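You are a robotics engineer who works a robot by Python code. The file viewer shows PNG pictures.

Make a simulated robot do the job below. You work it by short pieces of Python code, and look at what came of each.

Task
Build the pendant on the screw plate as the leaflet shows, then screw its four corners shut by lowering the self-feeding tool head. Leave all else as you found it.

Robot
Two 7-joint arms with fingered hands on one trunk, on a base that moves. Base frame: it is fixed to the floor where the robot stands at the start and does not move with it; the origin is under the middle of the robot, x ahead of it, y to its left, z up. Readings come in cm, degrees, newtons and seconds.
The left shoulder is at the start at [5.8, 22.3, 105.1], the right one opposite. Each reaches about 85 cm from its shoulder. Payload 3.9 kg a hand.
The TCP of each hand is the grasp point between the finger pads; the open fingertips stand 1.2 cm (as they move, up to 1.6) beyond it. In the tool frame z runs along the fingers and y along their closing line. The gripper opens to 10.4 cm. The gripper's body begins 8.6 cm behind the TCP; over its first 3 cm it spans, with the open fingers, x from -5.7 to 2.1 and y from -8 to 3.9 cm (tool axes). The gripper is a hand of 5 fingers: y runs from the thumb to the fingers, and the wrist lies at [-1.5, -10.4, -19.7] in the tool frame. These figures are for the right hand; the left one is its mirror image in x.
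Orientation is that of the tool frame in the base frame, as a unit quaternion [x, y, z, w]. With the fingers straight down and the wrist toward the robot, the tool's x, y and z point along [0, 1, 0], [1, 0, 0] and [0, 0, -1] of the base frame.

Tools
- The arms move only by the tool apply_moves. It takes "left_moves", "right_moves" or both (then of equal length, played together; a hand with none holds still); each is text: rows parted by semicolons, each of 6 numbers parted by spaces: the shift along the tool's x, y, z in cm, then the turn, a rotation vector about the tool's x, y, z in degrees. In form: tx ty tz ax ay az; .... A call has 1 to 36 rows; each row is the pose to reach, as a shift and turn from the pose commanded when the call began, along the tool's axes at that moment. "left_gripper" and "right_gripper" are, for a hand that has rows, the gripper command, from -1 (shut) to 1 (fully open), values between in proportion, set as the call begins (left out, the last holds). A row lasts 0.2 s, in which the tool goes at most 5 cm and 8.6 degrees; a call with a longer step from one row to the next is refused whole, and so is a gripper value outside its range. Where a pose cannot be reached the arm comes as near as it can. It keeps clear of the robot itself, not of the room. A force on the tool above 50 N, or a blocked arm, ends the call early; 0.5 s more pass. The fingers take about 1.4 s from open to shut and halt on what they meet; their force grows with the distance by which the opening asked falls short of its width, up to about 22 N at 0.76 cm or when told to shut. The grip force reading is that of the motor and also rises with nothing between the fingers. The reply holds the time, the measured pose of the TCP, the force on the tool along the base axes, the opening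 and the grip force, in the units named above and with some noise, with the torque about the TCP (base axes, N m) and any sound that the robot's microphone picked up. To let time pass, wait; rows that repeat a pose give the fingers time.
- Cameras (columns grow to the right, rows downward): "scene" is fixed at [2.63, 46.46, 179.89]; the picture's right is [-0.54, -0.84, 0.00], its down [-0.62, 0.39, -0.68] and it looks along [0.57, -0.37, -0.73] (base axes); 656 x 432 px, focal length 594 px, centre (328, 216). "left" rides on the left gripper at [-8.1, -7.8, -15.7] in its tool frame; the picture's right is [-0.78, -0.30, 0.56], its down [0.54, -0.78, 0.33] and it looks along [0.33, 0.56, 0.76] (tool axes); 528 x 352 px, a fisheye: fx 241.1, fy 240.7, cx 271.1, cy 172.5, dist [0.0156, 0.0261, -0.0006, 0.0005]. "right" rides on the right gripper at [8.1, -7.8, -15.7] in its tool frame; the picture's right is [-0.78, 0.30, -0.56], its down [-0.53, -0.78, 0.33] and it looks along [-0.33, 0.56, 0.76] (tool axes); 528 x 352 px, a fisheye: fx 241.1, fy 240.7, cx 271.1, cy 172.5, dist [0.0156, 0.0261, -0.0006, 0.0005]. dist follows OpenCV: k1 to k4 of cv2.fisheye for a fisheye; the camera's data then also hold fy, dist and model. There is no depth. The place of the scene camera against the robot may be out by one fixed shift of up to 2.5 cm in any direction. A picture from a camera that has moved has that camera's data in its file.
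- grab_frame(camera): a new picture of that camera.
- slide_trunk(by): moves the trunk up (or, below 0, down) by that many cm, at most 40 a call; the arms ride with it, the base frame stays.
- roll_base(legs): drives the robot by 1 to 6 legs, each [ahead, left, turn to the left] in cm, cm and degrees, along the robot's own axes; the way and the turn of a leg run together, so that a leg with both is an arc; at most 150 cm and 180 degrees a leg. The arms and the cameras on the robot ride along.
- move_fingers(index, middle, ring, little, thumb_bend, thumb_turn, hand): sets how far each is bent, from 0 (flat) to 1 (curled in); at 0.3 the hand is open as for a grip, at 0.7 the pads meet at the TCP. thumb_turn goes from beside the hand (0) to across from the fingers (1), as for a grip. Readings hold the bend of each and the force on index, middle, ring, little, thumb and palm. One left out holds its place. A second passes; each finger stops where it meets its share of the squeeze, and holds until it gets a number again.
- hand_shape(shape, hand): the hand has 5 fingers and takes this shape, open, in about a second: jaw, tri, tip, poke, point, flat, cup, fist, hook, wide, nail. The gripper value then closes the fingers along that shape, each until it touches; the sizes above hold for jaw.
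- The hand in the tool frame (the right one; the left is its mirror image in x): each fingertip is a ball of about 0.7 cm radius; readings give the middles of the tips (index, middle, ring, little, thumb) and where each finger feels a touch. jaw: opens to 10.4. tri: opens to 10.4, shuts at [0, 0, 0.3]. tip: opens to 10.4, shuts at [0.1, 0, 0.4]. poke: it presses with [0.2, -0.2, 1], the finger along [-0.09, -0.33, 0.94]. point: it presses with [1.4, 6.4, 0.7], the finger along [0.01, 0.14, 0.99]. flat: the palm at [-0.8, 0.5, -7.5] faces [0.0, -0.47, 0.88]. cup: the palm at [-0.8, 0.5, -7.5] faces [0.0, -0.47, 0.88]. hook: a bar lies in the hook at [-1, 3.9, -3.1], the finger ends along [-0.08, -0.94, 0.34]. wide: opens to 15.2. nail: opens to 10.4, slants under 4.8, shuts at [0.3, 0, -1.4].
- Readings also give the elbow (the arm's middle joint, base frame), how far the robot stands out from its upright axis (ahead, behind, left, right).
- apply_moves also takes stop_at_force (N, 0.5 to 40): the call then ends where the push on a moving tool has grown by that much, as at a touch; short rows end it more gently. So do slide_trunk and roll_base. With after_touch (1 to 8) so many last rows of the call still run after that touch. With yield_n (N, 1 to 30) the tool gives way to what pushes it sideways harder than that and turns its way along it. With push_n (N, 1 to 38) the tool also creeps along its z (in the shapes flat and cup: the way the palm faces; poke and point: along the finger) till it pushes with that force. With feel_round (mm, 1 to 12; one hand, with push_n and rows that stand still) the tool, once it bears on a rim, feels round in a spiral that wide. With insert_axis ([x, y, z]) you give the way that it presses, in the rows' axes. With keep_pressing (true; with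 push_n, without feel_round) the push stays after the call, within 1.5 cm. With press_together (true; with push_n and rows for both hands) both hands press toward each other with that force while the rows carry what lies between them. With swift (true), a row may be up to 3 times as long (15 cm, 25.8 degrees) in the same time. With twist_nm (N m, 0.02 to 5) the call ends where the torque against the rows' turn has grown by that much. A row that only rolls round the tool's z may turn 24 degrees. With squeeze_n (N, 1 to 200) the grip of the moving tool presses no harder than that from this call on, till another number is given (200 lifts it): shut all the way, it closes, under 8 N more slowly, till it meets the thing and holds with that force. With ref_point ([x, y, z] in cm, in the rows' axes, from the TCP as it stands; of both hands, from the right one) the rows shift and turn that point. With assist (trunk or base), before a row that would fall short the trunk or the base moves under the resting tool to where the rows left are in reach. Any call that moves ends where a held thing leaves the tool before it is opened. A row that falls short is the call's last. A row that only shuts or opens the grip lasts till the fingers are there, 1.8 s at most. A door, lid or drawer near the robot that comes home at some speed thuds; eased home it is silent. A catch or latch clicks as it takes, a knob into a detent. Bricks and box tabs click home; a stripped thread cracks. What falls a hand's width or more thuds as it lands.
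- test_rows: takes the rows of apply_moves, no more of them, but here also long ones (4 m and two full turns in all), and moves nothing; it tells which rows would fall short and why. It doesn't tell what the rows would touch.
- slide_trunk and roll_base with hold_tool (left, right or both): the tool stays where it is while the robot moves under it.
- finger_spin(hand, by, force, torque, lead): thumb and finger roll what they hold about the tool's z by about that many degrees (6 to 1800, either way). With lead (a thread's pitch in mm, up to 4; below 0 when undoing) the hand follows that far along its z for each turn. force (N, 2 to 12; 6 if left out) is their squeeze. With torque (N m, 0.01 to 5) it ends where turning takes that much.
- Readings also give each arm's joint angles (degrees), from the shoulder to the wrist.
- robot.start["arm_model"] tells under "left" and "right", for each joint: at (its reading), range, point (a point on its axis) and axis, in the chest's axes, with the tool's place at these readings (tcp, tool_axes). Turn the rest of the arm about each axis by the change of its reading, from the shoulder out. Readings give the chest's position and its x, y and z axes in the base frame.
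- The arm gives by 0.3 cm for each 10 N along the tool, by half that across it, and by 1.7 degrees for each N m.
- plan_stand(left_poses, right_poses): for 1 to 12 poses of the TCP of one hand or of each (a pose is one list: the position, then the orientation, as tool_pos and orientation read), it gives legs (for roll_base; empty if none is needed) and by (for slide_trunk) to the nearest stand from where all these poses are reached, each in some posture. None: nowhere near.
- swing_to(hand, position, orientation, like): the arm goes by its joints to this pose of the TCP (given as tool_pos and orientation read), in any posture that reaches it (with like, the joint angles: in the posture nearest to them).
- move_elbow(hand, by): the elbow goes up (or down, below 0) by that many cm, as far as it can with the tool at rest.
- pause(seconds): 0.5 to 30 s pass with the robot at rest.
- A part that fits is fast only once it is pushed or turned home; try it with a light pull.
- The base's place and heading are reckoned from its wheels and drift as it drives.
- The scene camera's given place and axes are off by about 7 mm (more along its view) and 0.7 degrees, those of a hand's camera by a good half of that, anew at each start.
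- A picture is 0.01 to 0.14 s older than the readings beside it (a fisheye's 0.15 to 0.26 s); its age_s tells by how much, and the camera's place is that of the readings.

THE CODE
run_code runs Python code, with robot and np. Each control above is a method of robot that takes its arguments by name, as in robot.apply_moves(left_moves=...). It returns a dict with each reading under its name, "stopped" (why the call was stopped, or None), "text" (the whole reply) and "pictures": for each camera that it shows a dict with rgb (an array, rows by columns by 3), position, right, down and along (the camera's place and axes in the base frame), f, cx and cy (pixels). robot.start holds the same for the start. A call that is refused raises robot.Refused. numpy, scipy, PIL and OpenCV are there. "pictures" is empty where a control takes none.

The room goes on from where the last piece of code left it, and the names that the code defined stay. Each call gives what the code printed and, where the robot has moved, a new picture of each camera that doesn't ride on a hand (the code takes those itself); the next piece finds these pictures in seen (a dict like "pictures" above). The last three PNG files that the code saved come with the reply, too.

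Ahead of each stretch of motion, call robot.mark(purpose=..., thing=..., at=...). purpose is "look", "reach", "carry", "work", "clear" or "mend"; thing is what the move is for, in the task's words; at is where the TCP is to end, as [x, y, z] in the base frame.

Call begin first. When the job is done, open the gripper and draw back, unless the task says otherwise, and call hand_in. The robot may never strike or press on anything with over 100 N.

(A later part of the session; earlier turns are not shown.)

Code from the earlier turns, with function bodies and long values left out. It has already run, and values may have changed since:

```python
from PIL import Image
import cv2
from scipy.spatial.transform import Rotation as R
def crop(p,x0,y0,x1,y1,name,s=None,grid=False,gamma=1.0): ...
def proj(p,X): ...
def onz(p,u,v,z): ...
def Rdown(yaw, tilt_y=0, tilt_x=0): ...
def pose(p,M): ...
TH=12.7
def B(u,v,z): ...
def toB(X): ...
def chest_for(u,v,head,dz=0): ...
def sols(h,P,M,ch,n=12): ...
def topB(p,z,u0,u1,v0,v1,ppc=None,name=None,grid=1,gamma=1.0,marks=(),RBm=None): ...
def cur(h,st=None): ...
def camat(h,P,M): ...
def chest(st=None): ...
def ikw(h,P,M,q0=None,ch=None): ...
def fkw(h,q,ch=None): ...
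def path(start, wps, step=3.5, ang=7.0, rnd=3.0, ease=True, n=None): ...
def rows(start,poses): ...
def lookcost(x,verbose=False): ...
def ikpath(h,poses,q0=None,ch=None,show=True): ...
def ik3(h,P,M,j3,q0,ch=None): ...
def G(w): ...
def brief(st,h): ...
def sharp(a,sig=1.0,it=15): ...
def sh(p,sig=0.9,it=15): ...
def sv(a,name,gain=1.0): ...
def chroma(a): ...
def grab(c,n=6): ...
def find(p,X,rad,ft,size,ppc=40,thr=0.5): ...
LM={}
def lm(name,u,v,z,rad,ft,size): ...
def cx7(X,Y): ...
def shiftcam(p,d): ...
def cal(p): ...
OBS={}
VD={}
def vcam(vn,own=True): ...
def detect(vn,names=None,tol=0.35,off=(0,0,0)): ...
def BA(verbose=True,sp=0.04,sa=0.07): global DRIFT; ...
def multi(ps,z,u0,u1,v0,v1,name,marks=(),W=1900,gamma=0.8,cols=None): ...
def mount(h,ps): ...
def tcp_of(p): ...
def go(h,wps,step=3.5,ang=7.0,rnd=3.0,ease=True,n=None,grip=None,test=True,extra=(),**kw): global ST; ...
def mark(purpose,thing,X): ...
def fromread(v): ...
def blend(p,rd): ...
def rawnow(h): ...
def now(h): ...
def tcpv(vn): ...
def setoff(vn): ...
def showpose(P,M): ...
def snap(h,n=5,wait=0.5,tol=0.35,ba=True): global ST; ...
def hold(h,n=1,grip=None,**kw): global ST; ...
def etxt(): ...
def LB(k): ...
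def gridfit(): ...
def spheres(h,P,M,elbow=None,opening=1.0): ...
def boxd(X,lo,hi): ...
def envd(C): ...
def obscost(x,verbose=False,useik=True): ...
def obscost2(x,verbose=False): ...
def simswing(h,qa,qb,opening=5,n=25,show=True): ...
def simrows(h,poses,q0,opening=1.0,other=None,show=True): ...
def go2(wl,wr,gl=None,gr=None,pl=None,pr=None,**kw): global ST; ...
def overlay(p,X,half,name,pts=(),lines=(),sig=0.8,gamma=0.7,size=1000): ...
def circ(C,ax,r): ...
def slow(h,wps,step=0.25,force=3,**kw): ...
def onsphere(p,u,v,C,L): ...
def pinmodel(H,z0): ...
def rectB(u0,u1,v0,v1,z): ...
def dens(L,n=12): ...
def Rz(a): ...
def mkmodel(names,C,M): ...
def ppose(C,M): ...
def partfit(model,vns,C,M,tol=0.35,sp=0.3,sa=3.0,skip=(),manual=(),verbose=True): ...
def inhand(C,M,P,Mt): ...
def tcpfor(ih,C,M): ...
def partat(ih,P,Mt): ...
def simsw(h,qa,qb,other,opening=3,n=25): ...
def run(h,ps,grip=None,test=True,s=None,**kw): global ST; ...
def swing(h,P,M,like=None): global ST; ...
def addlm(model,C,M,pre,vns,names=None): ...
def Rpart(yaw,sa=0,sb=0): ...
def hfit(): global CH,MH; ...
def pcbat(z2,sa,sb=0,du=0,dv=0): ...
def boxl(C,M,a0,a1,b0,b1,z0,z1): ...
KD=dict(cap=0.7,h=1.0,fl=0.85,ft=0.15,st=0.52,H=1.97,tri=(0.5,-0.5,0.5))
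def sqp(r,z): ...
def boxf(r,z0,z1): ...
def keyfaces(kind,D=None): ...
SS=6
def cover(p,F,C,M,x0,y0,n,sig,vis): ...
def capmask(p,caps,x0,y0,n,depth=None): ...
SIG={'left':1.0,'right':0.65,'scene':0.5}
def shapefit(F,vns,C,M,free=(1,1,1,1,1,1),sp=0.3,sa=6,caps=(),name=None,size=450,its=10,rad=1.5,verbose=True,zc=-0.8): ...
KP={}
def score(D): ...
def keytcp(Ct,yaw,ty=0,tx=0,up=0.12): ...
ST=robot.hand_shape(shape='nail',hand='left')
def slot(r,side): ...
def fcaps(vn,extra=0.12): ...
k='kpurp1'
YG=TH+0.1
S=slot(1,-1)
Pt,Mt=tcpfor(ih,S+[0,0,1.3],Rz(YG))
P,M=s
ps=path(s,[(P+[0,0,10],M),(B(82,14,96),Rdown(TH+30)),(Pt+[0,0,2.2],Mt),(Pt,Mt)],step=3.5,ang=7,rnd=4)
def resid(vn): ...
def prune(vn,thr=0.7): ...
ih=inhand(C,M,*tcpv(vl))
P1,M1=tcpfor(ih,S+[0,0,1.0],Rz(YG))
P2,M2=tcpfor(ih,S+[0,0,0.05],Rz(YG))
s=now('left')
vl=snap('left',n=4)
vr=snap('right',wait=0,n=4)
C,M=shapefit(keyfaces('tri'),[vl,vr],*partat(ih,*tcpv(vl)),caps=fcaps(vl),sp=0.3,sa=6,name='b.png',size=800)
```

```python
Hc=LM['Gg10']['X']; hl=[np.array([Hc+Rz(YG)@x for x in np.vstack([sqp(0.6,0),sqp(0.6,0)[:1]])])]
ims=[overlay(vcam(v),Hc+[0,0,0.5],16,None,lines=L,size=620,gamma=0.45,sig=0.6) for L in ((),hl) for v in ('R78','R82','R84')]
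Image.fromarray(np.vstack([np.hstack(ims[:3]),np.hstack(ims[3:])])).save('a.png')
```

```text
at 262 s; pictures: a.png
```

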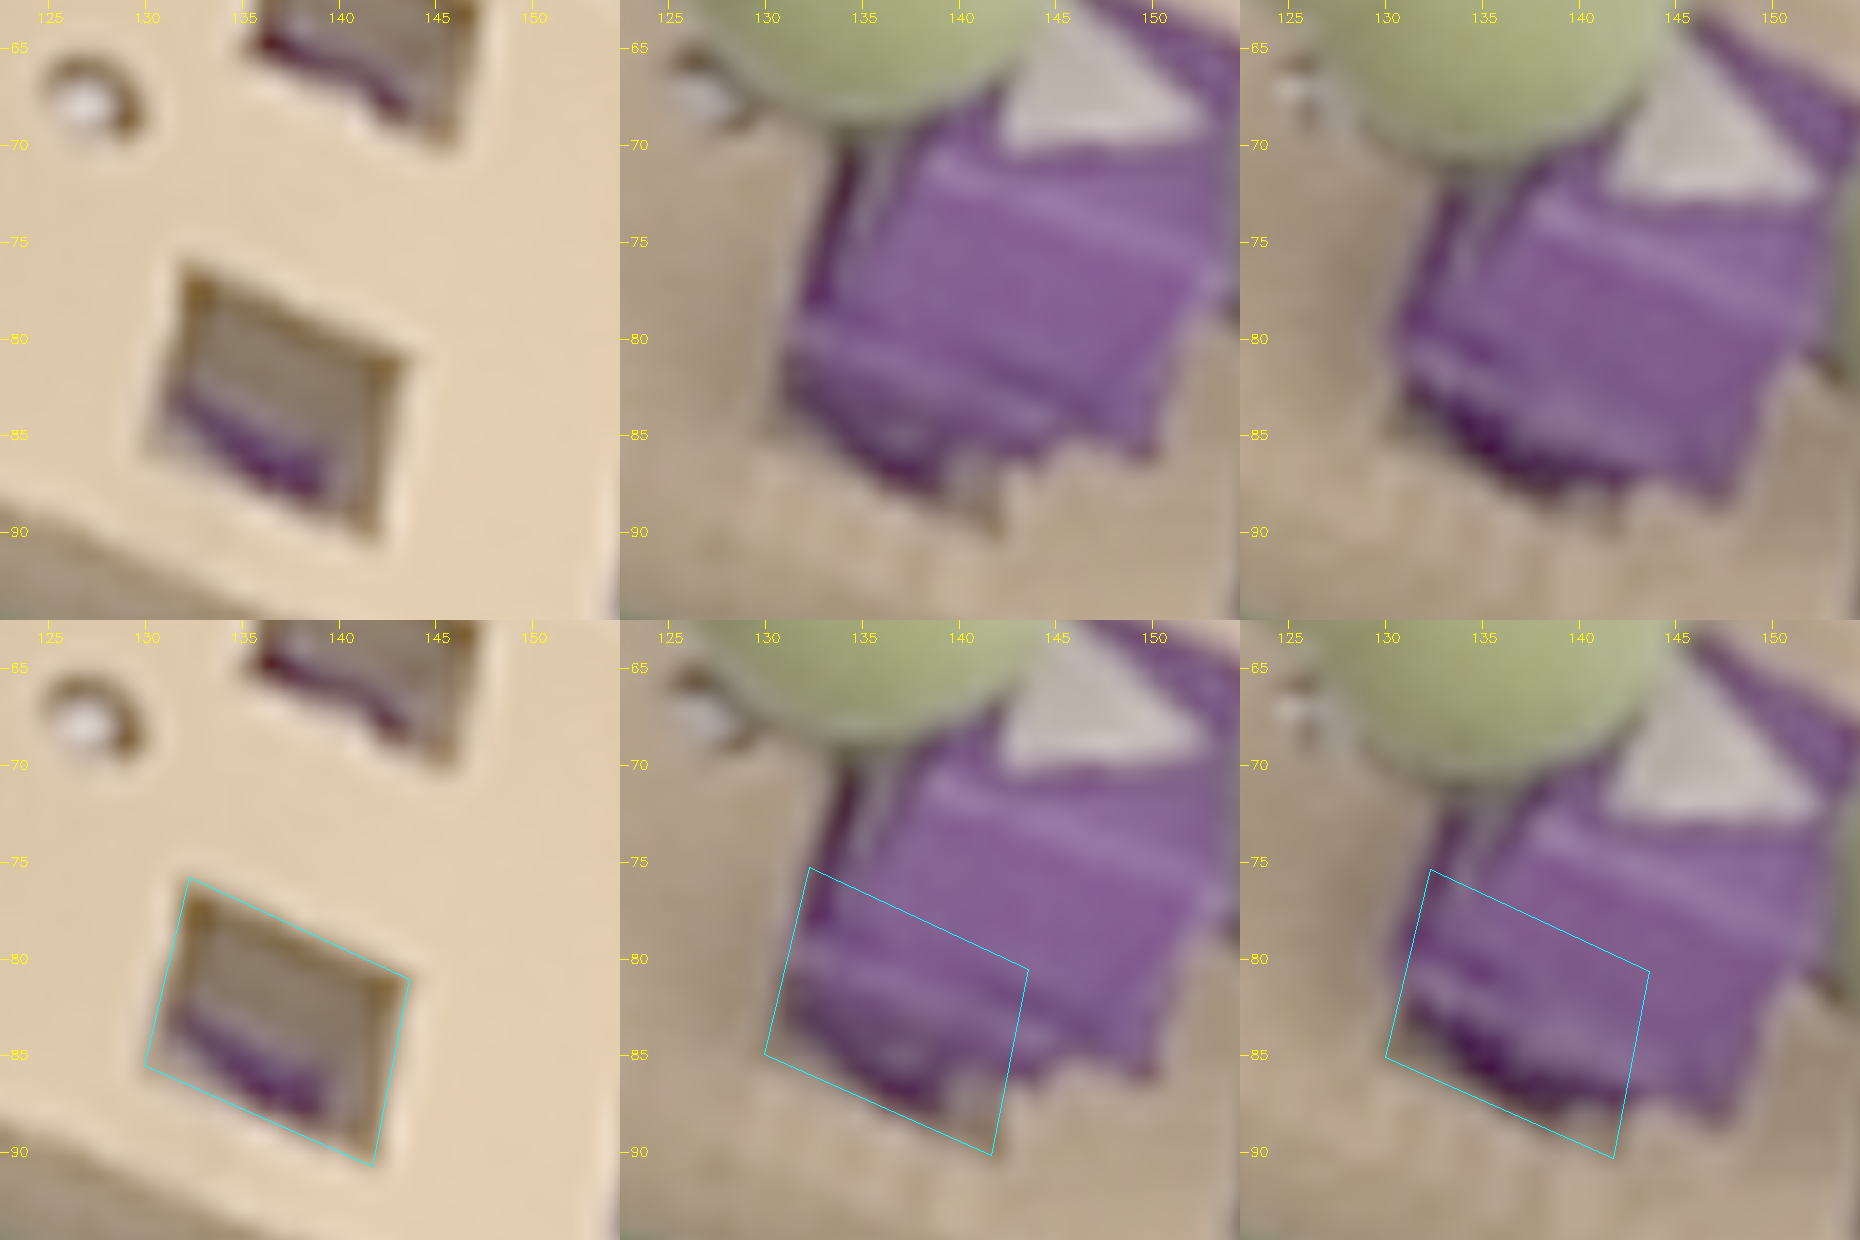

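```python
BGV={'right':'R78'}
def bgimg(p,x0,y0,n,z=91.49):
    ref=BGV.get(p['cam'])
    if ref is None: return np.ones((n,n,3))
    q=vcam(ref); g=np.linspace(0,n-1,5); uv=np.array([[proj(q,onz(p,x0+a,y0+b,z)) for a in g] for b in g]).astype(np.float32)
    from scipy.interpolate import RectBivariateSpline as RS
    mx,my=[RS(g,g,uv[...,i])(np.arange(n),np.arange(n)).astype(np.float32) for i in (0,1)]
    return cv2.remap(q['rgbf'],mx,my,cv2.INTER_CUBIC,borderMode=cv2.BORDER_REPLICATE)/150
def shapefit(F,vns,C,M,free=(1,1,1,1,1,1),sp=0.3,sa=6,caps=(),name=None,size=450,its=10,rad=1.5,verbose=True,zc=-0.8,bg=True,fixs=None,draw=None):
    C0,M0=C.copy(),M.copy(); V=[]; fr=np.array(free,bool)
    for vn in vns:
        p=vcam(vn); c=C+M@[0,0,zc]; uv=proj(p,c); dist=np.linalg.norm(c-p['position'])
        n=int(2*rad*1.25*p['f']/dist)+10; x0,y0=int(uv[0]-n/2),int(uv[1]-n/2)
        gx,gy=np.meshgrid(np.arange(x0,x0+n),np.arange(y0,y0+n)); H,W=p['rgb'].shape[:2]
        ok=(gx>=0)&(gx<W)&(gy>=0)&(gy<H); im=p['rgbf'][np.clip(gy,0,H-1),np.clip(gx,0,W-1)]
        if caps: ok&=~capmask(p,caps,x0,y0,n)
        vis=[i for i,(pg,nn) in enumerate(F) if (M@nn)@(p['position']-C-M@pg.mean(0))/dist>0.02]
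        V.append(dict(p=p,x0=x0,y0=y0,n=n,im=im,ok=ok,vis=vis,xy=np.stack([(gx-x0)/n-.5,(gy-y0)/n-.5],-1),sig=SIG[p['cam']],bg=bgimg(p,x0,y0,n) if bg else np.ones((n,n,3))))
    pose=lambda x:(C0+x[:3],R.from_rotvec(np.radians(x[3:])).as_matrix()@M0)
    x=np.zeros(6); pr=np.r_[[1/sp]*3,np.ones(3)/sa]
    for it in range(its):
        Hs=np.diag(pr**2); g=-pr**2*x; cost=0
        for v in V:
            cv=lambda x:cover(v['p'],F,*pose(x),v['x0'],v['y0'],v['n'],v['sig'],v['vis'])
            A=cv(x); m=v['ok']&(cv2.dilate((A[...,0]<0.5).astype(np.uint8),np.ones((5,5),np.uint8))>0)
            if m.sum()<30: v['r']=None; continue
            X_,Y_=v['xy'][m].T; PL=np.c_[X_*0+1,X_,Y_,X_*Y_,X_*X_,Y_*Y_]; bgm=v['bg'][m]
            des=lambda A:np.stack([np.c_[A[m][:,1:],A[m][:,:1]*bgm[:,c:c+1]*PL] for c in range(3)])
            D=des(A); y=v['im'][m].T; w=np.ones(y.shape[1]); nf=A.shape[2]-1
            reg=0.02*np.eye(D.shape[2]); c0=np.zeros((3,D.shape[2])); c0[:,:nf]=np.median(y[:,A[m][:,0]<0.5],1)[:,None]
            for k in range(4):
                Gi=np.linalg.inv(np.einsum('cni,n,cnj->cij',D,w,D)+reg); col=np.einsum('cij,cj->ci',Gi,np.einsum('cni,n,cn->ci',D,w,y)+0.02*c0)
                r=y-np.einsum('cni,ci->cn',D,col); rn=np.linalg.norm(r,axis=0); s=fixs or max(np.median(rn)*2.0,6); w=1/(1+(rn/s)**2)
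            cost+=np.log(1+(rn/s)**2).mean(); J=np.zeros((3,len(w),6))
            for i in np.where(fr)[0]:
                d=np.zeros(6); d[i]=0.03 if i<3 else 1.5
                Ji=np.einsum('cni,ci->cn',des(cv(x+d))-des(cv(x-d)),col)/(2*d[i])
                J[:,:,i]=Ji-np.einsum('cni,ci->cn',D,np.einsum('cij,cj->ci',Gi,np.einsum('cni,n,cn->ci',D,w,Ji)))
            k2=1/(s*s*2); Hs+=np.einsum('cni,n,cnj->ij',J,w,J)*k2; g+=np.einsum('cni,n,cn->i',J,w,r)*k2; v['r']=float(np.median(rn))
        dx=np.zeros(6); dx[fr]=1.3*np.linalg.solve(Hs[fr][:,fr],g[fr]); dx*=min(1,0.12/max(np.abs(dx[:3]).max(),1e-6),4/max(np.abs(dx[3:]).max(),1e-6)); x+=dx
    C,M=pose(x); sd=np.zeros(6); sd[fr]=np.sqrt(np.diag(np.linalg.inv(Hs[fr][:,fr]))); shapefit.cost=cost
    if verbose: print('fit',ppose(C,M),'sd',np.round(sd,2),'res',[v['r'] and round(v['r'],1) for v in V])
    if verbose or name:
        shapefit.ims=[overlay(v['p'],C+M@[0,0,zc],v['n']//2,None,lines=[np.vstack([C+F[i][0]@M.T,C+M@F[i][0][0]]) for i in v['vis'] if draw is None or i in draw],size=size,gamma=0.55) for v in V]
    if name: Image.fromarray(np.hstack(shapefit.ims)).save(name)
    return C,M
FS={('L81','R82'):(B(90.38,6.38,93.73),Rz(YG+3)),('L83','R84'):(C,M)}
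def sc2(D):
    t=0
    for vs,(c,m) in FS.items():
        shapefit(keyfaces('tri',D),vs,c,m,caps=fcaps(vs[0]),its=4,verbose=False,fixs=12); t+=shapefit.cost
    return t
import time; t0=time.time()
for vs in FS: FS[vs]=shapefit(keyfaces('tri'),vs,*FS[vs],caps=fcaps(vs[0]))
for nm,vals in (('H',(1.7,1.8,1.9,2.0)),('st',(0.44,0.48,0.52,0.56)),('h',(0.9,1.0,1.1)),('ft',(0.12,0.2,0.28)),('cap',(0.68,0.70,0.72)),('fl',(0.8,0.83,0.86))):
    sc=[sc2({**KD,nm:v}) for v in vals]; KD[nm]=vals[int(np.argmin(sc))]; print(nm,KD[nm],np.round(sc,3))
    for vs in FS: FS[vs]=shapefit(keyfaces('tri'),vs,*FS[vs],caps=fcaps(vs[0]),its=4,verbose=False)
al=[]
for vs in FS:
    FS[vs]=c,m=shapefit(keyfaces('tri'),vs,*FS[vs],caps=fcaps(vs[0]),size=600); al.append(np.hstack(shapefit.ims)); print('stem end',toB(c+m@[0,0,-KD['H']]))
Image.fromarray(np.vstack(al)).save('a.png'); print(time.time()-t0)
```

```text
fit [90.37  6.36 93.78] yaw 1.51, slope along a 1.51, along b -0.62 sd [0.01 0.02 0.02 0.79 0.72 0.89] res [6.6, 7.1]
fit [90.48  6.43 93.42] yaw -2.71, slope along a 0.32, along b 4.05 sd [0.02 0.02 0.03 0.71 0.95 1.17] res [6.8, 7.9]
H 2.0 [2.23 2.23 2.19 2.12]
st 0.56 [2.27 2.26 2.19 2.1 ]
h 1.0 [2.16 2.12 2.25]
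ft 0.2 [2.12 2.09 2.16]
cap 0.68 [2.03 2.08 2.08]
fl 0.83 [2.08 1.97 2.11]
fit [90.38  6.34 93.8 ] yaw 1.24, slope along a 1.63, along b 0.15 sd [0.01 0.02 0.02 0.68 0.64 0.85] res [6.2, 7.1]
stem end [90.44  6.35 91.8 ]
fit [90.46  6.38 93.49] yaw -2.11, slope along a 0.88, along b 4.90 sd [0.02 0.02 0.03 0.76 0.9  1.22] res [7.5, 8.1]
stem end [90.49  6.55 91.5 ]
21.71269726753235
at 262 s; pictures: a.png
```

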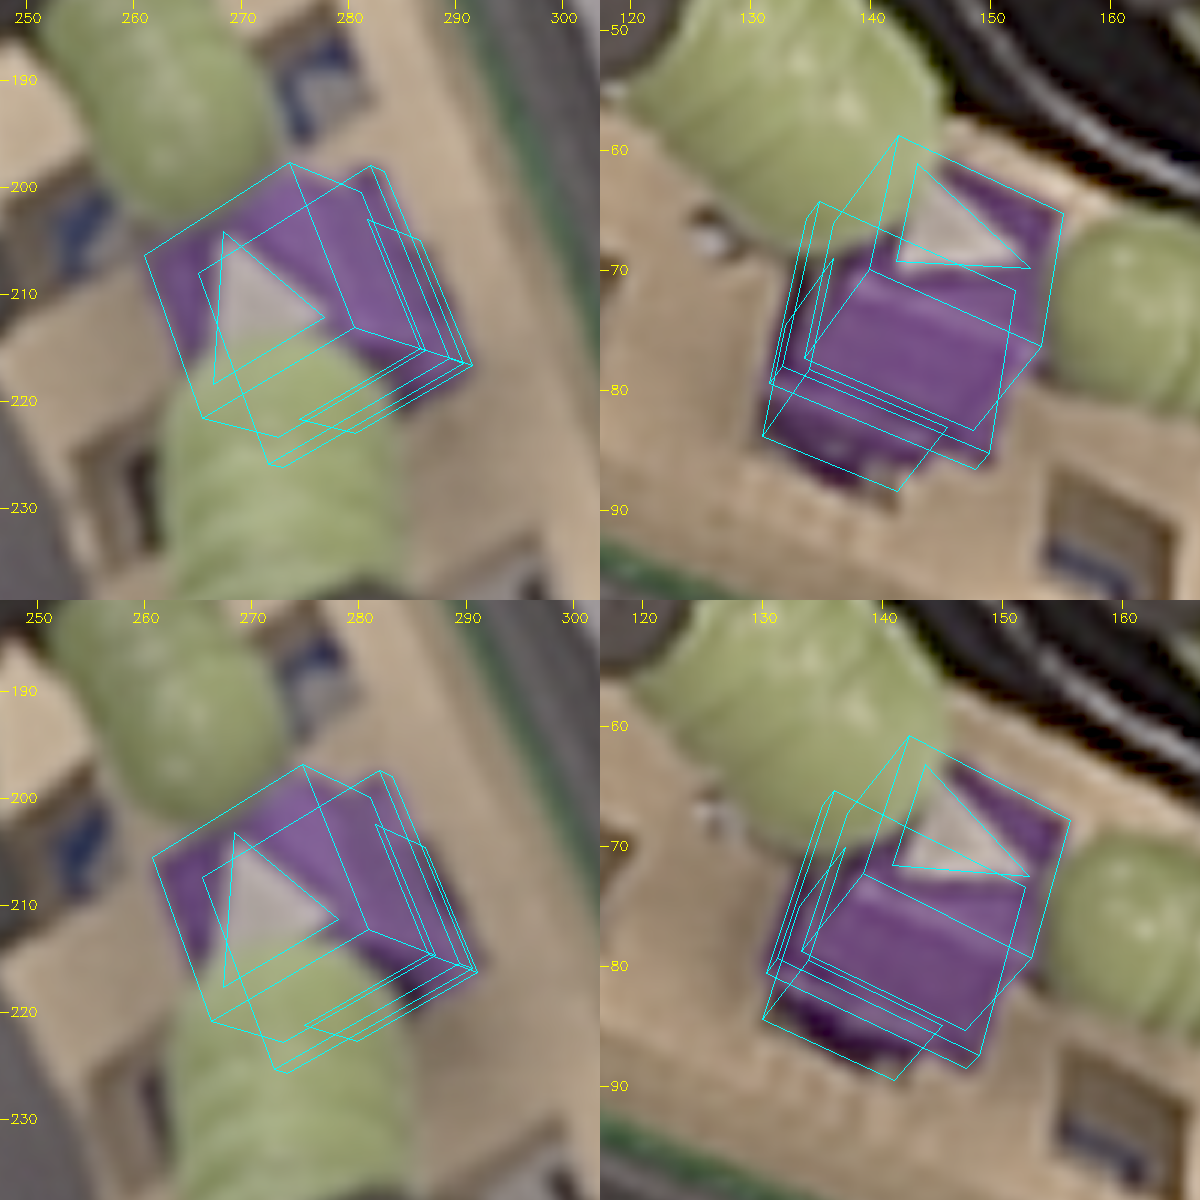

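```python
KD.update(H=1.95,cap=0.7,st=0.53)
C,M=FS[('L83','R84')]; ih=inhand(C,M,*tcpv('L83')); S=slot(1,-1)
P1,M1=tcpfor(ih,S+[0,0,0.85]+B(0,-0.03,0),Rz(YG)); P2,M2=tcpfor(ih,S+[0,0,0.05]+B(0,-0.03,0),Rz(YG)); print(showpose(P1,M1))
s=now('left'); run('left',[(P1,M1),(P1,M1)]+path((P1,M1),[(P2,M2)],step=0.14,ease=False,rnd=0.1),s=s,stop_at_force=2.5)
vl=snap('left',n=4); vr=snap('right',wait=0,n=4); print(ST['left_mean force'],ST['left_finger forces'],ST['left_fingertips'],ST.get('left_touch'))
C,M=shapefit(keyfaces('tri'),[vl,vr],*partat(ih,*tcpv(vl)),caps=fcaps(vl),sp=0.3,sa=3,name='b.png',size=800)
print(inhand(C,M,*tcpv(vl))[0],'stem end',toB(C+M@[0,0,-KD['H']]),'hole',toB(slot(1,-1)))
crop(vcam(vr),60,0,240,140,'a.png',gamma=0.6)
```

```text
[90.61  6.79 92.23] yaw -0.69 zax [-0.0343, -0.035]
left t 263.8 B [90.69  6.8  92.18] yaw -0.6 zax [-0.03 -0.03 -1.  ] F [-0.14 -0.17  1.5 ] T [-0.01 -0.02  0.  ] w 1.01 gf 4.6 ff [4.8, 0.1, 0.0, 0.1, 5.6, 0.0]
   q [121.3, 10.9, -109.8, 74.3, 82.8, -63.5, 68.3] elbow [ 62.94  33.89 115.6 ] tips [-0.32, 1.18, -1.23] [-0.27, -1.38, -1.55] stopped: stopped in row 6 (left hand): the force on the tool changed by as much as was asked; the commanded pose now lies on the row's line, as far along as the tool got
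["stopped in row 6 (left hand): the force on the tool changed by as much as was asked; the commanded pose now lies on the row's line, as far along as the tool got"]
L85 landmarks 8 TCP [90.67  6.78 92.2 ] yaw -0.57 zax [-0.0344, -0.035] VD [-0.01  0.03 -0.    0.    0.02  0.05] F [-0.11  0.43  1.2 ] w 1.01
R86 landmarks 11 TCP [100.65  -5.6   96.16] yaw 63.45 zax [0.3392, 0.0618] VD [ 0.01 -0.06  0.06 -0.   -0.02 -0.02] F [ 0.14  1.1  -0.2 ] w 1.15
[-0.29, -0.35, 1.12] [4.8, 0.1, 0.1, 0.1, 5.5, 0.0] [[-0.32, 1.18, -1.23], [0.91, -0.26, -5.67], [2.5, -0.48, -6.47], [3.63, -0.6, -6.84], [-0.27, -1.38, -1.55]] [[0.02, 0.6, -0.86], None, None, None, [-0.02, -0.91, -0.91]]
fit [90.61  6.46 93.45] yaw 3.62, slope along a -3.37, along b 2.80 sd [0.01 0.02 0.02 0.88 0.77 0.96] res [6.8, 8.5]
[-0.36 -0.1  -1.24] stem end [90.49  6.55 91.51] hole [90.5   6.48 92.7 ]
at 264 s; pictures: scene, b.png, a.png
```

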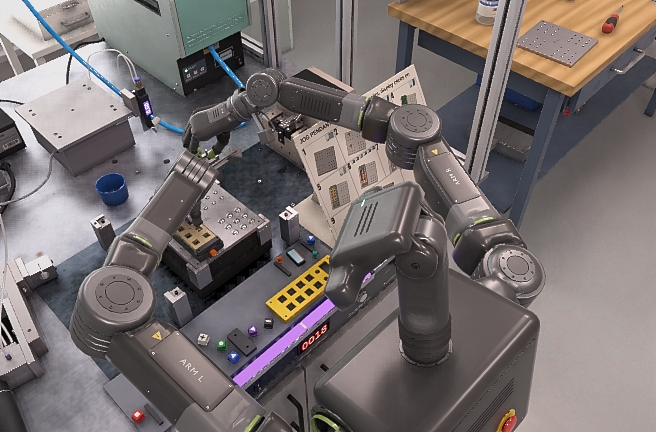

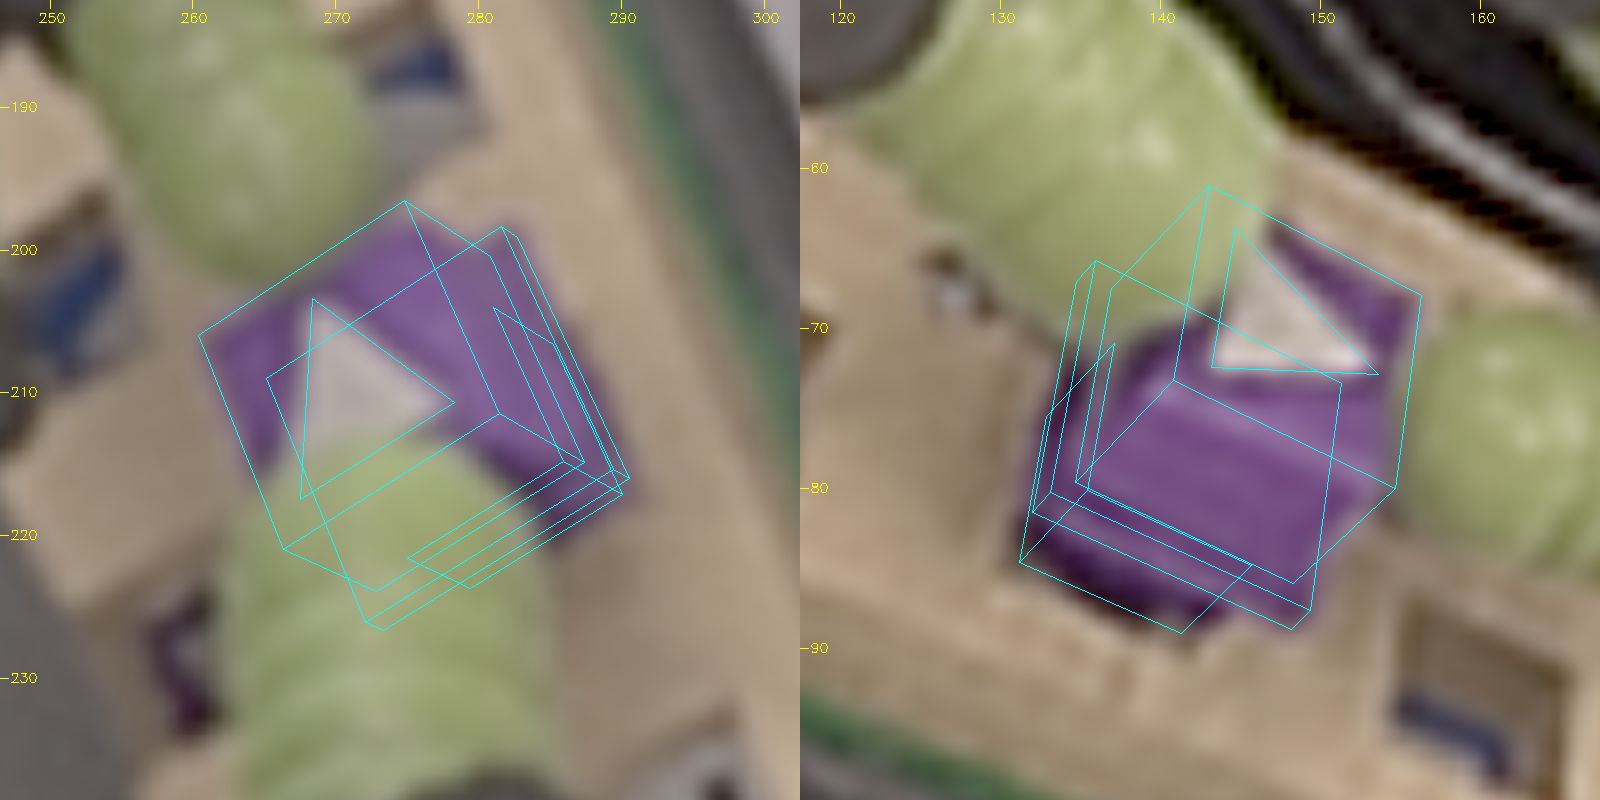

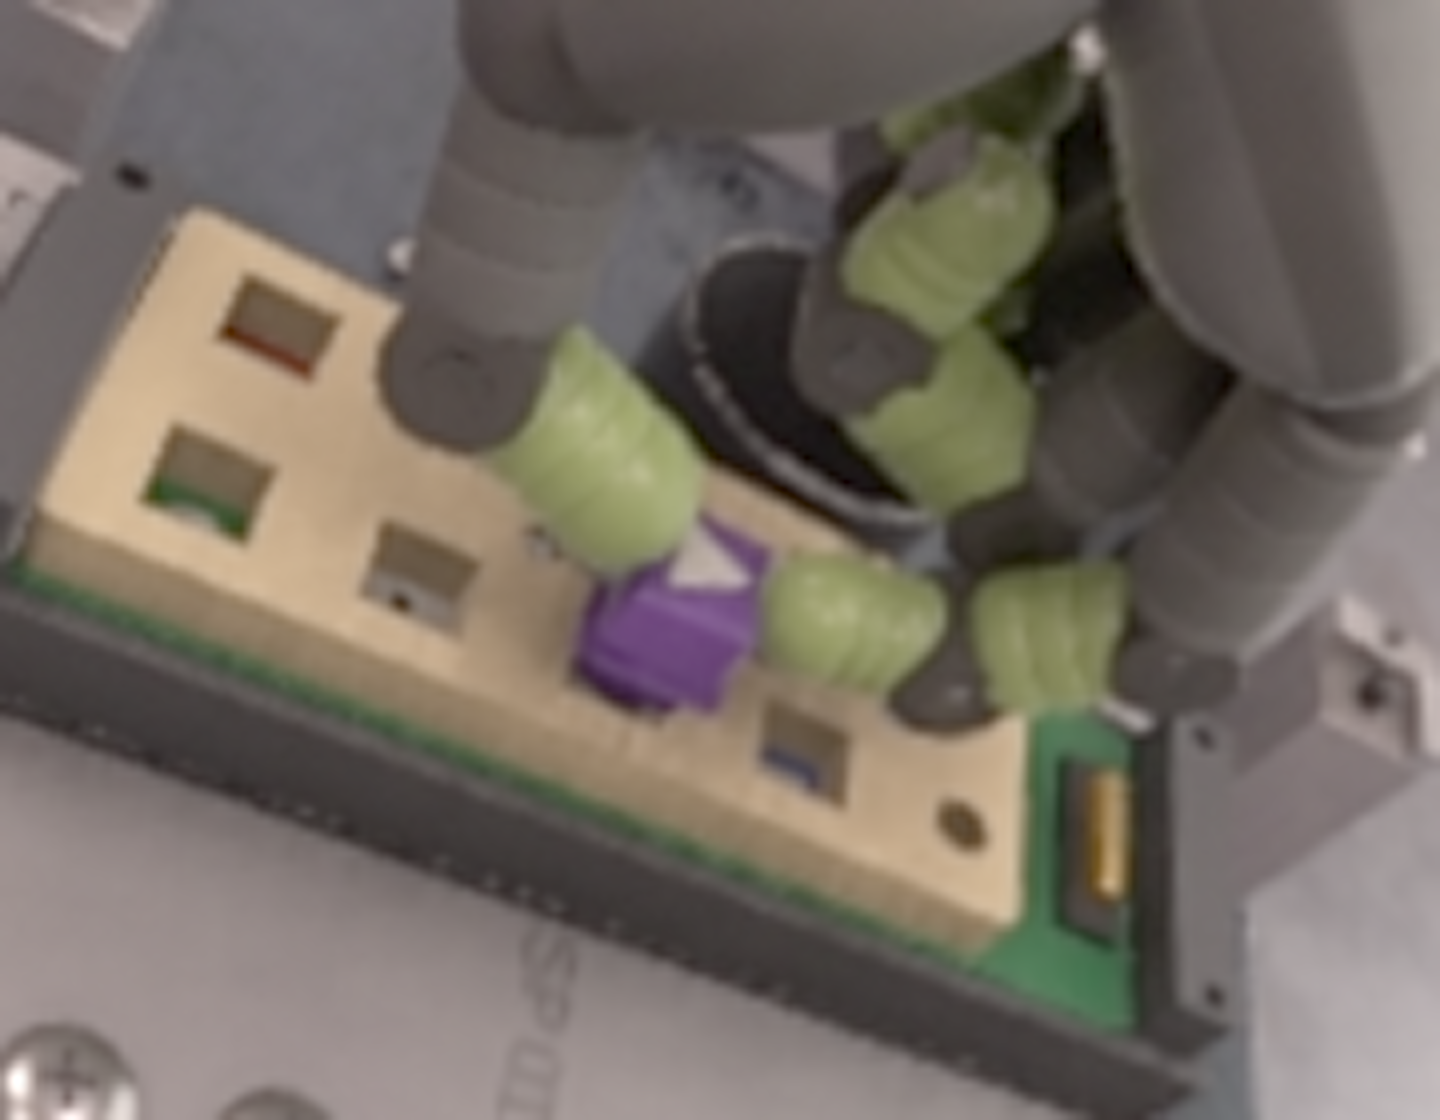

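```python
def frus(r0,z0,r1,z1):
    a,b=sqp(r0,z0),sqp(r1,z1); out=[]
    for i,n in enumerate([(0,1,0),(-1,0,0),(0,-1,0),(1,0,0)]):
        nn=np.array(n,float)*(z1-z0)+np.array([0,0,r0-r1]); out.append((np.array([a[i],a[(i+1)%4],b[(i+1)%4],b[i]]),nn/np.linalg.norm(nn)))
    return out
kf0=keyfaces
def keyfaces2(kind,D=None):
    D=D or KD; up=np.array([0,0,1.]); zf=-D['h']-D['ft']
    F=frus(D['st']-D['cs'],-D['H'],D['st'],-D['H']+D['ch'])+frus(D['st'],-D['H']+D['ch'],D['st'],zf)+boxf(D['fl'],zf,-D['h'])+frus(D['cap'],-D['h'],D['cap'],-D['bev'])+frus(D['cap'],-D['bev'],D['cap']-D['bev'],0)+[(sqp(D['cap']-D['bev'],0),up)]
    return F+kf0(kind,D)[-1:]
KD.update(cs=0.1,ch=0.25,bev=0.08,cap=0.72,fl=0.85)
PSF={'left':(1.05,0.0),'right':(0.7,0.5),'scene':(0.5,0.5)}
def cover(p,F,C,M,x0,y0,n,sig,vis):
    idm=np.zeros((n*SS,n*SS),np.uint8)
    for j,i in enumerate(vis):
        uv=(proj(p,C+F[i][0]@M.T)-[x0,y0]+.5)*SS-.5
        cv2.fillPoly(idm,[np.round(uv*16).astype(np.int32)],j+1,cv2.LINE_8,4)
    K=len(vis)+1; idx=(np.arange(n*SS)//SS); flat=((idx[:,None]*n+idx[None])*K+idm).ravel()
    A=(np.bincount(flat,minlength=n*n*K).reshape(n,n,K)/SS**2).astype(np.float32)
    s,k=PSF[p['cam']]; A=cv2.GaussianBlur(A,(0,0),s)
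    if k: A=A+k*(A-cv2.GaussianBlur(A,(0,0),1.2))
    return A
FS[(vl,vr)]=(C,M)
def prep(vn,F,C,M,caps,bg):
    p=vcam(vn); c=C+M@[0,0,-0.8]; uv=proj(p,c); n=48; x0,y0=int(uv[0]-n/2),int(uv[1]-n/2)
    vis=[i for i,(pg,nn) in enumerate(F) if (M@nn)@(p['position']-C-M@pg.mean(0))>0.5]
    A=cover(p,F,C,M,x0,y0,n,0,vis); m=cv2.dilate((A[...,0]<0.5).astype(np.uint8),np.ones((7,7),np.uint8))>0
    if caps: m&=~capmask(p,caps,x0,y0,n)
    gy,gx=np.nonzero(m); X_,Y_=gx/n-.5,gy/n-.5
    return dict(p=p,x0=x0,y0=y0,n=n,vis=vis,m=m,PL=np.c_[X_*0+1,X_,Y_,X_*Y_,X_*X_,Y_*Y_],bg=(bgimg(p,x0,y0,n) if bg else np.ones((n,n,3)))[m],y=p['rgbf'][y0:y0+n,x0:x0+n][m].T,w=np.ones(m.sum()))
def resv(v,F,C,M,upd=False):
    A=cover(v['p'],F,C,M,v['x0'],v['y0'],v['n'],0,v['vis'])[v['m']]; nf=A.shape[1]-1
    D=np.stack([np.c_[A[:,1:],A[:,:1]*v['bg'][:,c:c+1]*v['PL']] for c in range(3)]); y=v['y']
    c0=np.zeros((3,D.shape[2])); c0[:,:nf]=np.median(y[:,A[:,0]<0.5],1)[:,None]
    for k in range(3 if upd else 1):
        Dw=D*v['w'][None,:,None]; col=np.linalg.solve(Dw.transpose(0,2,1)@D+0.1*np.eye(D.shape[2]),(np.einsum('cni,cn->ci',Dw,y)+0.1*c0)[...,None])[...,0]
        fit=np.einsum('cni,ci->cn',D,col); r=y-fit
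        if upd: v['w']=1/(1+(np.linalg.norm(r,axis=0)/20)**2); v['fit']=fit
    return (r*np.sqrt(v['w'])).ravel()/12
SETS=[(vs,'tri',FS[vs],True) for vs in FS]+[(('L79','L70'),'tri',KP['kpurp1'],False),(('L20','L70','L5'),'tri',KP['kpurp2'],False),(('L48',),'tri',KP['kblue2'],False)]
dn=['cap','bev','h','fl','ft','st','ch','cs']; 
VV=[[prep(vn,keyfaces2(kind),c,m,fcaps(vs[0]) if held else (fcaps(vn) if vn=='L79' else ()),held) for vn in vs] for vs,kind,(c,m),held in SETS]
def unpack(x):
    D={**KD,**{k:KD[k]+x[i] for i,k in enumerate(dn)}}; PSF['right']=(0.7+x[8]*2,0.5+x[9]*5); PSF['left']=(1.05+x[10]*2,0.0); return D
def allres(x,upd=False,only=None):
    D=unpack(x); out=[]
    for j,((vs,kind,(c,m),held),V) in enumerate(zip(SETS,VV)):
        if only is not None and j!=only: out.append(last[j]); continue
        y=x[11+6*j:17+6*j]; F=keyfaces2(kind,D); cc=c+y[:3]; mm=R.from_rotvec(y[3:]*0.8).as_matrix()@m
        out.append(np.concatenate([resv(v,F,cc,mm,upd) for v in V]+[y/([.3]*3+[.15]*3 if held else [.1,.1,.01,.002,.002,.1])]))
    return out
x=np.zeros(11+6*len(SETS))
for it in range(12):
    last=allres(x,True); r=np.concatenate(last); J=np.zeros((len(r),len(x)))
    for i in range(len(x)):
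        d=np.zeros(len(x)); d[i]=0.02; o=None if i<11 else (i-11)//6
        J[:,i]=(np.concatenate(allres(x+d,only=o))-np.concatenate(allres(x-d,only=o)))/0.04
    pr=np.zeros(len(x)); pr[:11]=1/0.08**2; Hs=J.T@J+np.diag(pr); dx=-np.linalg.solve(Hs,J.T@r+pr*x); x+=np.clip(1.2*dx,-0.06,0.06)
    if it%3==0: print(it,round((r**2).mean(),3))
D=unpack(x); allres(x,True); print({k:round(D[k],2) for k in dn},PSF,np.round(np.sqrt(np.diag(np.linalg.inv(Hs)))[:8],2))
al=[]
for j,(vs,kind,(c,m),held) in enumerate(SETS):
    y=x[11+6*j:17+6*j]; cc=c+y[:3]; mm=R.from_rotvec(y[3:]*0.8).as_matrix()@m; print(vs,ppose(cc,mm),toB(cc+mm@[0,0,-D['H']]))
    if held:
        FS[vs]=(cc,mm)
        for v in VV[j]:
            a=np.zeros((48,48,3)); b=a.copy(); a[v['m']]=v['y'].T; b[v['m']]=v['fit'].T
            al.append(cv2.resize((np.clip(np.vstack([a,b])/255,0,1)**0.6*255).astype(np.uint8)[:,6:42],None,fx=8,fy=8,interpolation=cv2.INTER_NEAREST))
Image.fromarray(np.hstack(al)).save('a.png')
```

```text
0 0.148
3 0.135
6 0.135
9 0.134
{'cap': np.float64(0.7), 'bev': np.float64(0.12), 'h': np.float64(1.1), 'fl': np.float64(0.85), 'ft': np.float64(0.19), 'st': np.float64(0.61), 'ch': np.float64(0.17), 'cs': np.float64(0.03)} {'left': (np.float64(1.069987905786974), 0.0), 'right': (np.float64(0.8257456096230179), np.float64(0.2398338680290963)), 'scene': (0.5, 0.5)} [0.   0.   0.01 0.   0.02 0.01 0.03 0.01]
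('L81', 'R82') [90.33  6.3  93.84] yaw 3.33, slope along a 4.32, along b 4.97 [90.46  6.48 91.91]
('L83', 'R84') [90.5   6.41 93.46] yaw 0.84, slope along a 0.19, along b 7.34 [90.51  6.66 91.52]
('L85', 'R86') [90.61  6.45 93.48] yaw 4.56, slope along a -2.78, along b 5.11 [90.5   6.62 91.54]
('L79', 'L70') [75.41 19.71 83.06] yaw 67.92, slope along a -0.08, along b 0.02 [75.41 19.71 81.11]
('L20', 'L70', 'L5') [66.87 11.39 83.05] yaw 61.40, slope along a -0.03, along b 0.03 [66.87 11.39 81.1 ]
('L48',) [ 75.45 -12.61  83.05] yaw 129.36, slope along a -0.00, along b 0.07 [ 75.45 -12.61  81.1 ]
at 264 s; pictures: a.png
```

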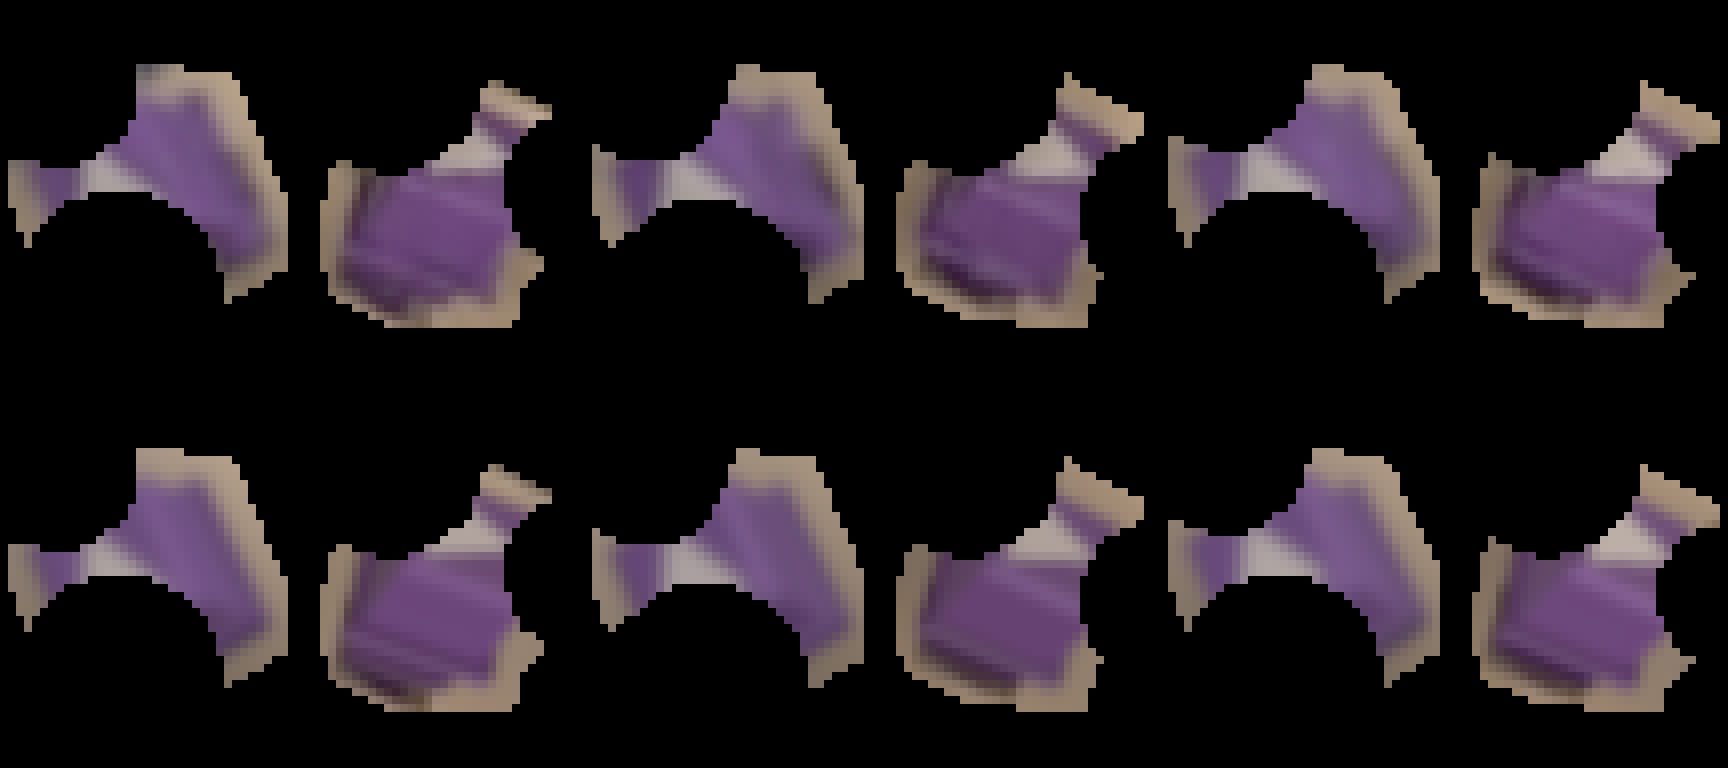

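```python
KD.update({k:float(D[k]) for k in dn}); KD['st']=0.58; keyfaces=keyfaces2
def keyfit(F,vns,C,M,caps,bg=True,sp=0.3,sa=6,its=10,name='b.png',size=800,H=None,verbose=True,free=None):
    C0,M0=C.copy(),M.copy(); x=np.zeros(6); pr=np.r_[[sp]*3,[np.radians(sa)/0.8]*3]
    if free is not None: pr=np.where(free,pr,0.003)
    pose=lambda x:(C0+x[:3],R.from_rotvec(x[3:]*0.8).as_matrix()@M0)
    for it in range(its):
        if it in (0,3,6): V=[prep(vn,F,*pose(x),caps,bg) for vn in vns]
        f=lambda x,u=False:np.r_[np.concatenate([resv(v,F,*pose(x),u) for v in V]),x/pr]
        r=f(x,True); J=np.array([(f(x+d)-f(x-d))/0.04 for d in 0.02*np.eye(6)]).T
        Hs=J.T@J; x+=np.clip(-1.25*np.linalg.solve(Hs,J.T@r),-0.08,0.08)
    C,M=pose(x); r=f(x,True); keyfit.cost=float((r**2).mean())
    if verbose: print('fit',ppose(C,M),'end',toB(C+M@[0,0,-(H or KD['H'])]),'cost %.3f'%keyfit.cost)
    if name: Image.fromarray(np.hstack([overlay(v['p'],C+M@[0,0,-0.8],24,None,lines=[np.vstack([C+F[i][0]@M.T,C+M@F[i][0][0]]) for i in v['vis']],size=size,gamma=0.55) for v in V])).save(name)
    return C,M
C,M=keyfit(keyfaces('tri'),[vl,vr],*FS[(vl,vr)],fcaps(vl),name=None)
ih=inhand(C,M,*tcpv(vl)); s=now('left')
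P1,M1=tcpfor(ih,S+[0,0,1.08],Rz(YG)); print(showpose(P1,M1))
mark('mend','purple key',P1)
run('left',[(s[0]+[0,0,0.35],s[1]),(P1,M1),(P1,M1)],s=s)
vl=snap('left',n=4); vr=snap('right',wait=0,n=4); print(ST['left_mean force'],ST['left_finger forces'],ST['left_fingertips'],ST.get('left_touch'))
C,M=keyfit(keyfaces('tri'),[vl,vr],*partat(ih,*tcpv(vl)),fcaps(vl)); print('hole',toB(slot(1,-1)))
```

```text
fit [90.61  6.45 93.48] yaw 3.50, slope along a -1.96, along b 5.32 end [90.53  6.62 91.54] cost 0.146
[90.63  6.69 92.48] yaw -3.95 zax [-0.002, -0.1254]
left t 265.4 B [90.58  6.73 92.54] yaw -4.0 zax [-0.   -0.13 -0.99] F [-0.6  -0.38 -0.1 ] T [ 0.02  0.01 -0.03] w 1.0 gf 5.0 ff [5.0, 0.0, 0.0, 0.0, 5.4, 0.0]
   q [120.5, 15.5, -108.3, 79.0, 80.6, -57.7, 68.8] elbow [ 62.84  36.46 115.36] tips [-0.32, 1.18, -1.23] [-0.27, -1.38, -1.55] stopped: None
L87 landmarks 8 TCP [90.57  6.75 92.48] yaw -4.02 zax [-0.0048, -0.1259] VD [-0.    0.01  0.06  0.01  0.03 -0.01] F [-0.13 -0.59  0.6 ] w 1.0
R88 landmarks 10 TCP [100.65  -5.61  96.17] yaw 63.45 zax [0.3391, 0.0616] VD [ 0.03 -0.05  0.04 -0.01 -0.02 -0.02] F [ 0.24  0.15 -0.5 ] w 1.15
[0.25, -0.35, 0.08] [5.0, 0.0, 0.0, 0.1, 5.4, 0.0] [[-0.32, 1.18, -1.23], [0.91, -0.26, -5.67], [2.5, -0.48, -6.47], [3.63, -0.6, -6.84], [-0.17, -1.42, -1.53]] [[-0.01, 0.69, -0.83], None, None, None, [-0.01, -0.81, -0.76]]
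fit [90.47  6.59 93.74] yaw -1.88, slope along a -0.84, along b 0.52 end [90.44  6.6  91.79] cost 0.179
hole [90.5   6.48 92.7 ]
at 266 s; pictures: scene, b.png
```

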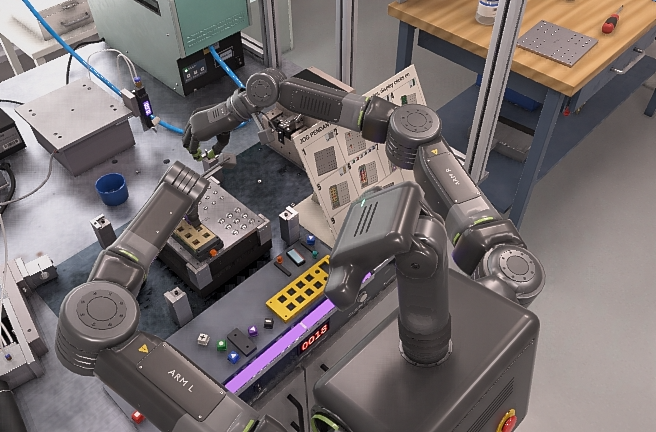

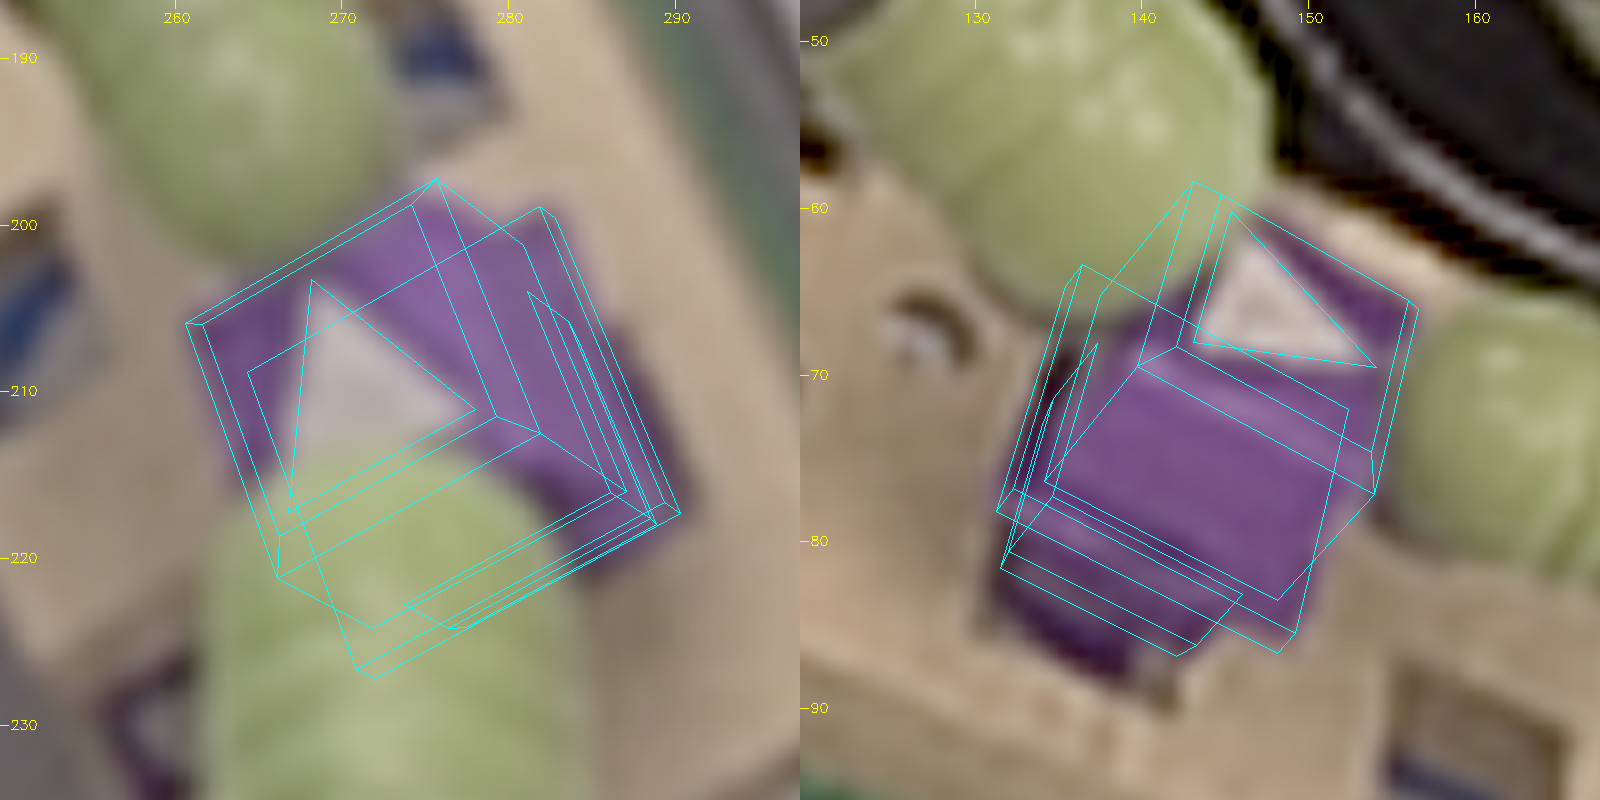

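```python
def down(ih,S,Mk,z0,z1=0.05,d=(0,0),step=0.14,force=2.2):
    P1,M1=tcpfor(ih,S+B(d[0],d[1],z0),Mk); P2,M2=tcpfor(ih,S+B(d[0],d[1],z1),Mk)
    s=now('left'); print('from',showpose(*s),'to',showpose(P1,M1))
    run('left',[(P1,M1),(P1,M1)]+path((P1,M1),[(P2,M2)],step=step,ease=False,rnd=0.1),s=s,stop_at_force=force)
def look(kind,ih,S,sa=5,**kw):
    global vl,vr
    vl=snap('left',n=4); vr=snap('right',wait=0,n=4)
    if prune(vl)+prune(vr): BA(False,0.06,0.06); setoff(vl)
    print(ST['left_mean force'],ST['left_finger forces'],ST['left_fingertips'][0],ST['left_fingertips'][4],ST.get('left_touch'))
    F=keyfaces(kind) if isinstance(kind,str) else kind
    C,M=keyfit(F,[vl,vr],*partat(ih,*tcpv(vl)),fcaps(vl),sa=sa,**kw); ih2=inhand(C,M,*tcpv(vl))
    print('target',toB(S),'in hand',ih2[0]); return C,M,ih2
ih=inhand(C,M,*tcpv(vl)); mark('carry','purple key',S+[0,0,-1.2])
down(ih,S,Rz(YG),1.1,d=(0,-0.02))
C,M,ih=look('tri',ih,S)
```

```text
from [90.57  6.75 92.48] yaw -4.02 zax [-0.0048, -0.1259] to [90.62  6.62 92.54] yaw -2.03 zax [0.0141, -0.135]
left t 267.9 B [90.58  6.7  92.09] yaw -2.2 zax [ 0.02 -0.13 -0.99] F [ 0.03 -0.31  0.  ] T [ 0.01  0.02 -0.03] w 1.0 gf 4.5 ff [4.7, 0.0, 0.0, 0.0, 5.0, 0.0]
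   q [120.4, 15.4, -108.9, 80.2, 77.9, -57.8, 73.0] elbow [ 63.01  36.21 115.26] tips [-0.32, 1.18, -1.23] [-0.17, -1.42, -1.53] stopped: stopped in row 8 (left hand): the force on the tool changed by as much as was asked; the commanded pose now lies on the row's line, as far along as the tool got
["stopped in row 8 (left hand): the force on the tool changed by as much as was asked; the commanded pose now lies on the row's line, as far along as the tool got"]
L89 landmarks 8 TCP [90.64  6.62 92.17] yaw -2.13 zax [0.0199, -0.1303] VD [-0.03 -0.02 -0.02 -0.02  0.02  0.02] F [-0.54 -0.59  0.7 ] w 0.92
R90 landmarks 9 TCP [100.64  -5.61  96.16] yaw 63.47 zax [0.339, 0.0617] VD [ 0.02 -0.04  0.04 -0.01 -0.01 -0.01] F [ 0.16 -0.65 -0.7 ] w 1.15
[-0.05, -0.72, 0.25] [5.0, 0.0, 0.0, 0.1, 6.4, 0.0] [-0.3, 1.12, -1.35] [-0.17, -1.42, -1.53] [[0.13, 0.6, -0.79], None, None, None, [0.08, -0.88, -0.8]]
fit [90.43  6.49 93.38] yaw -4.57, slope along a 3.13, along b 1.68 end [90.54  6.53 91.43] cost 0.133
target [90.5   6.48 92.7 ] in hand [-0.3  -0.17 -1.19]
at 268 s; pictures: scene, b.png
```

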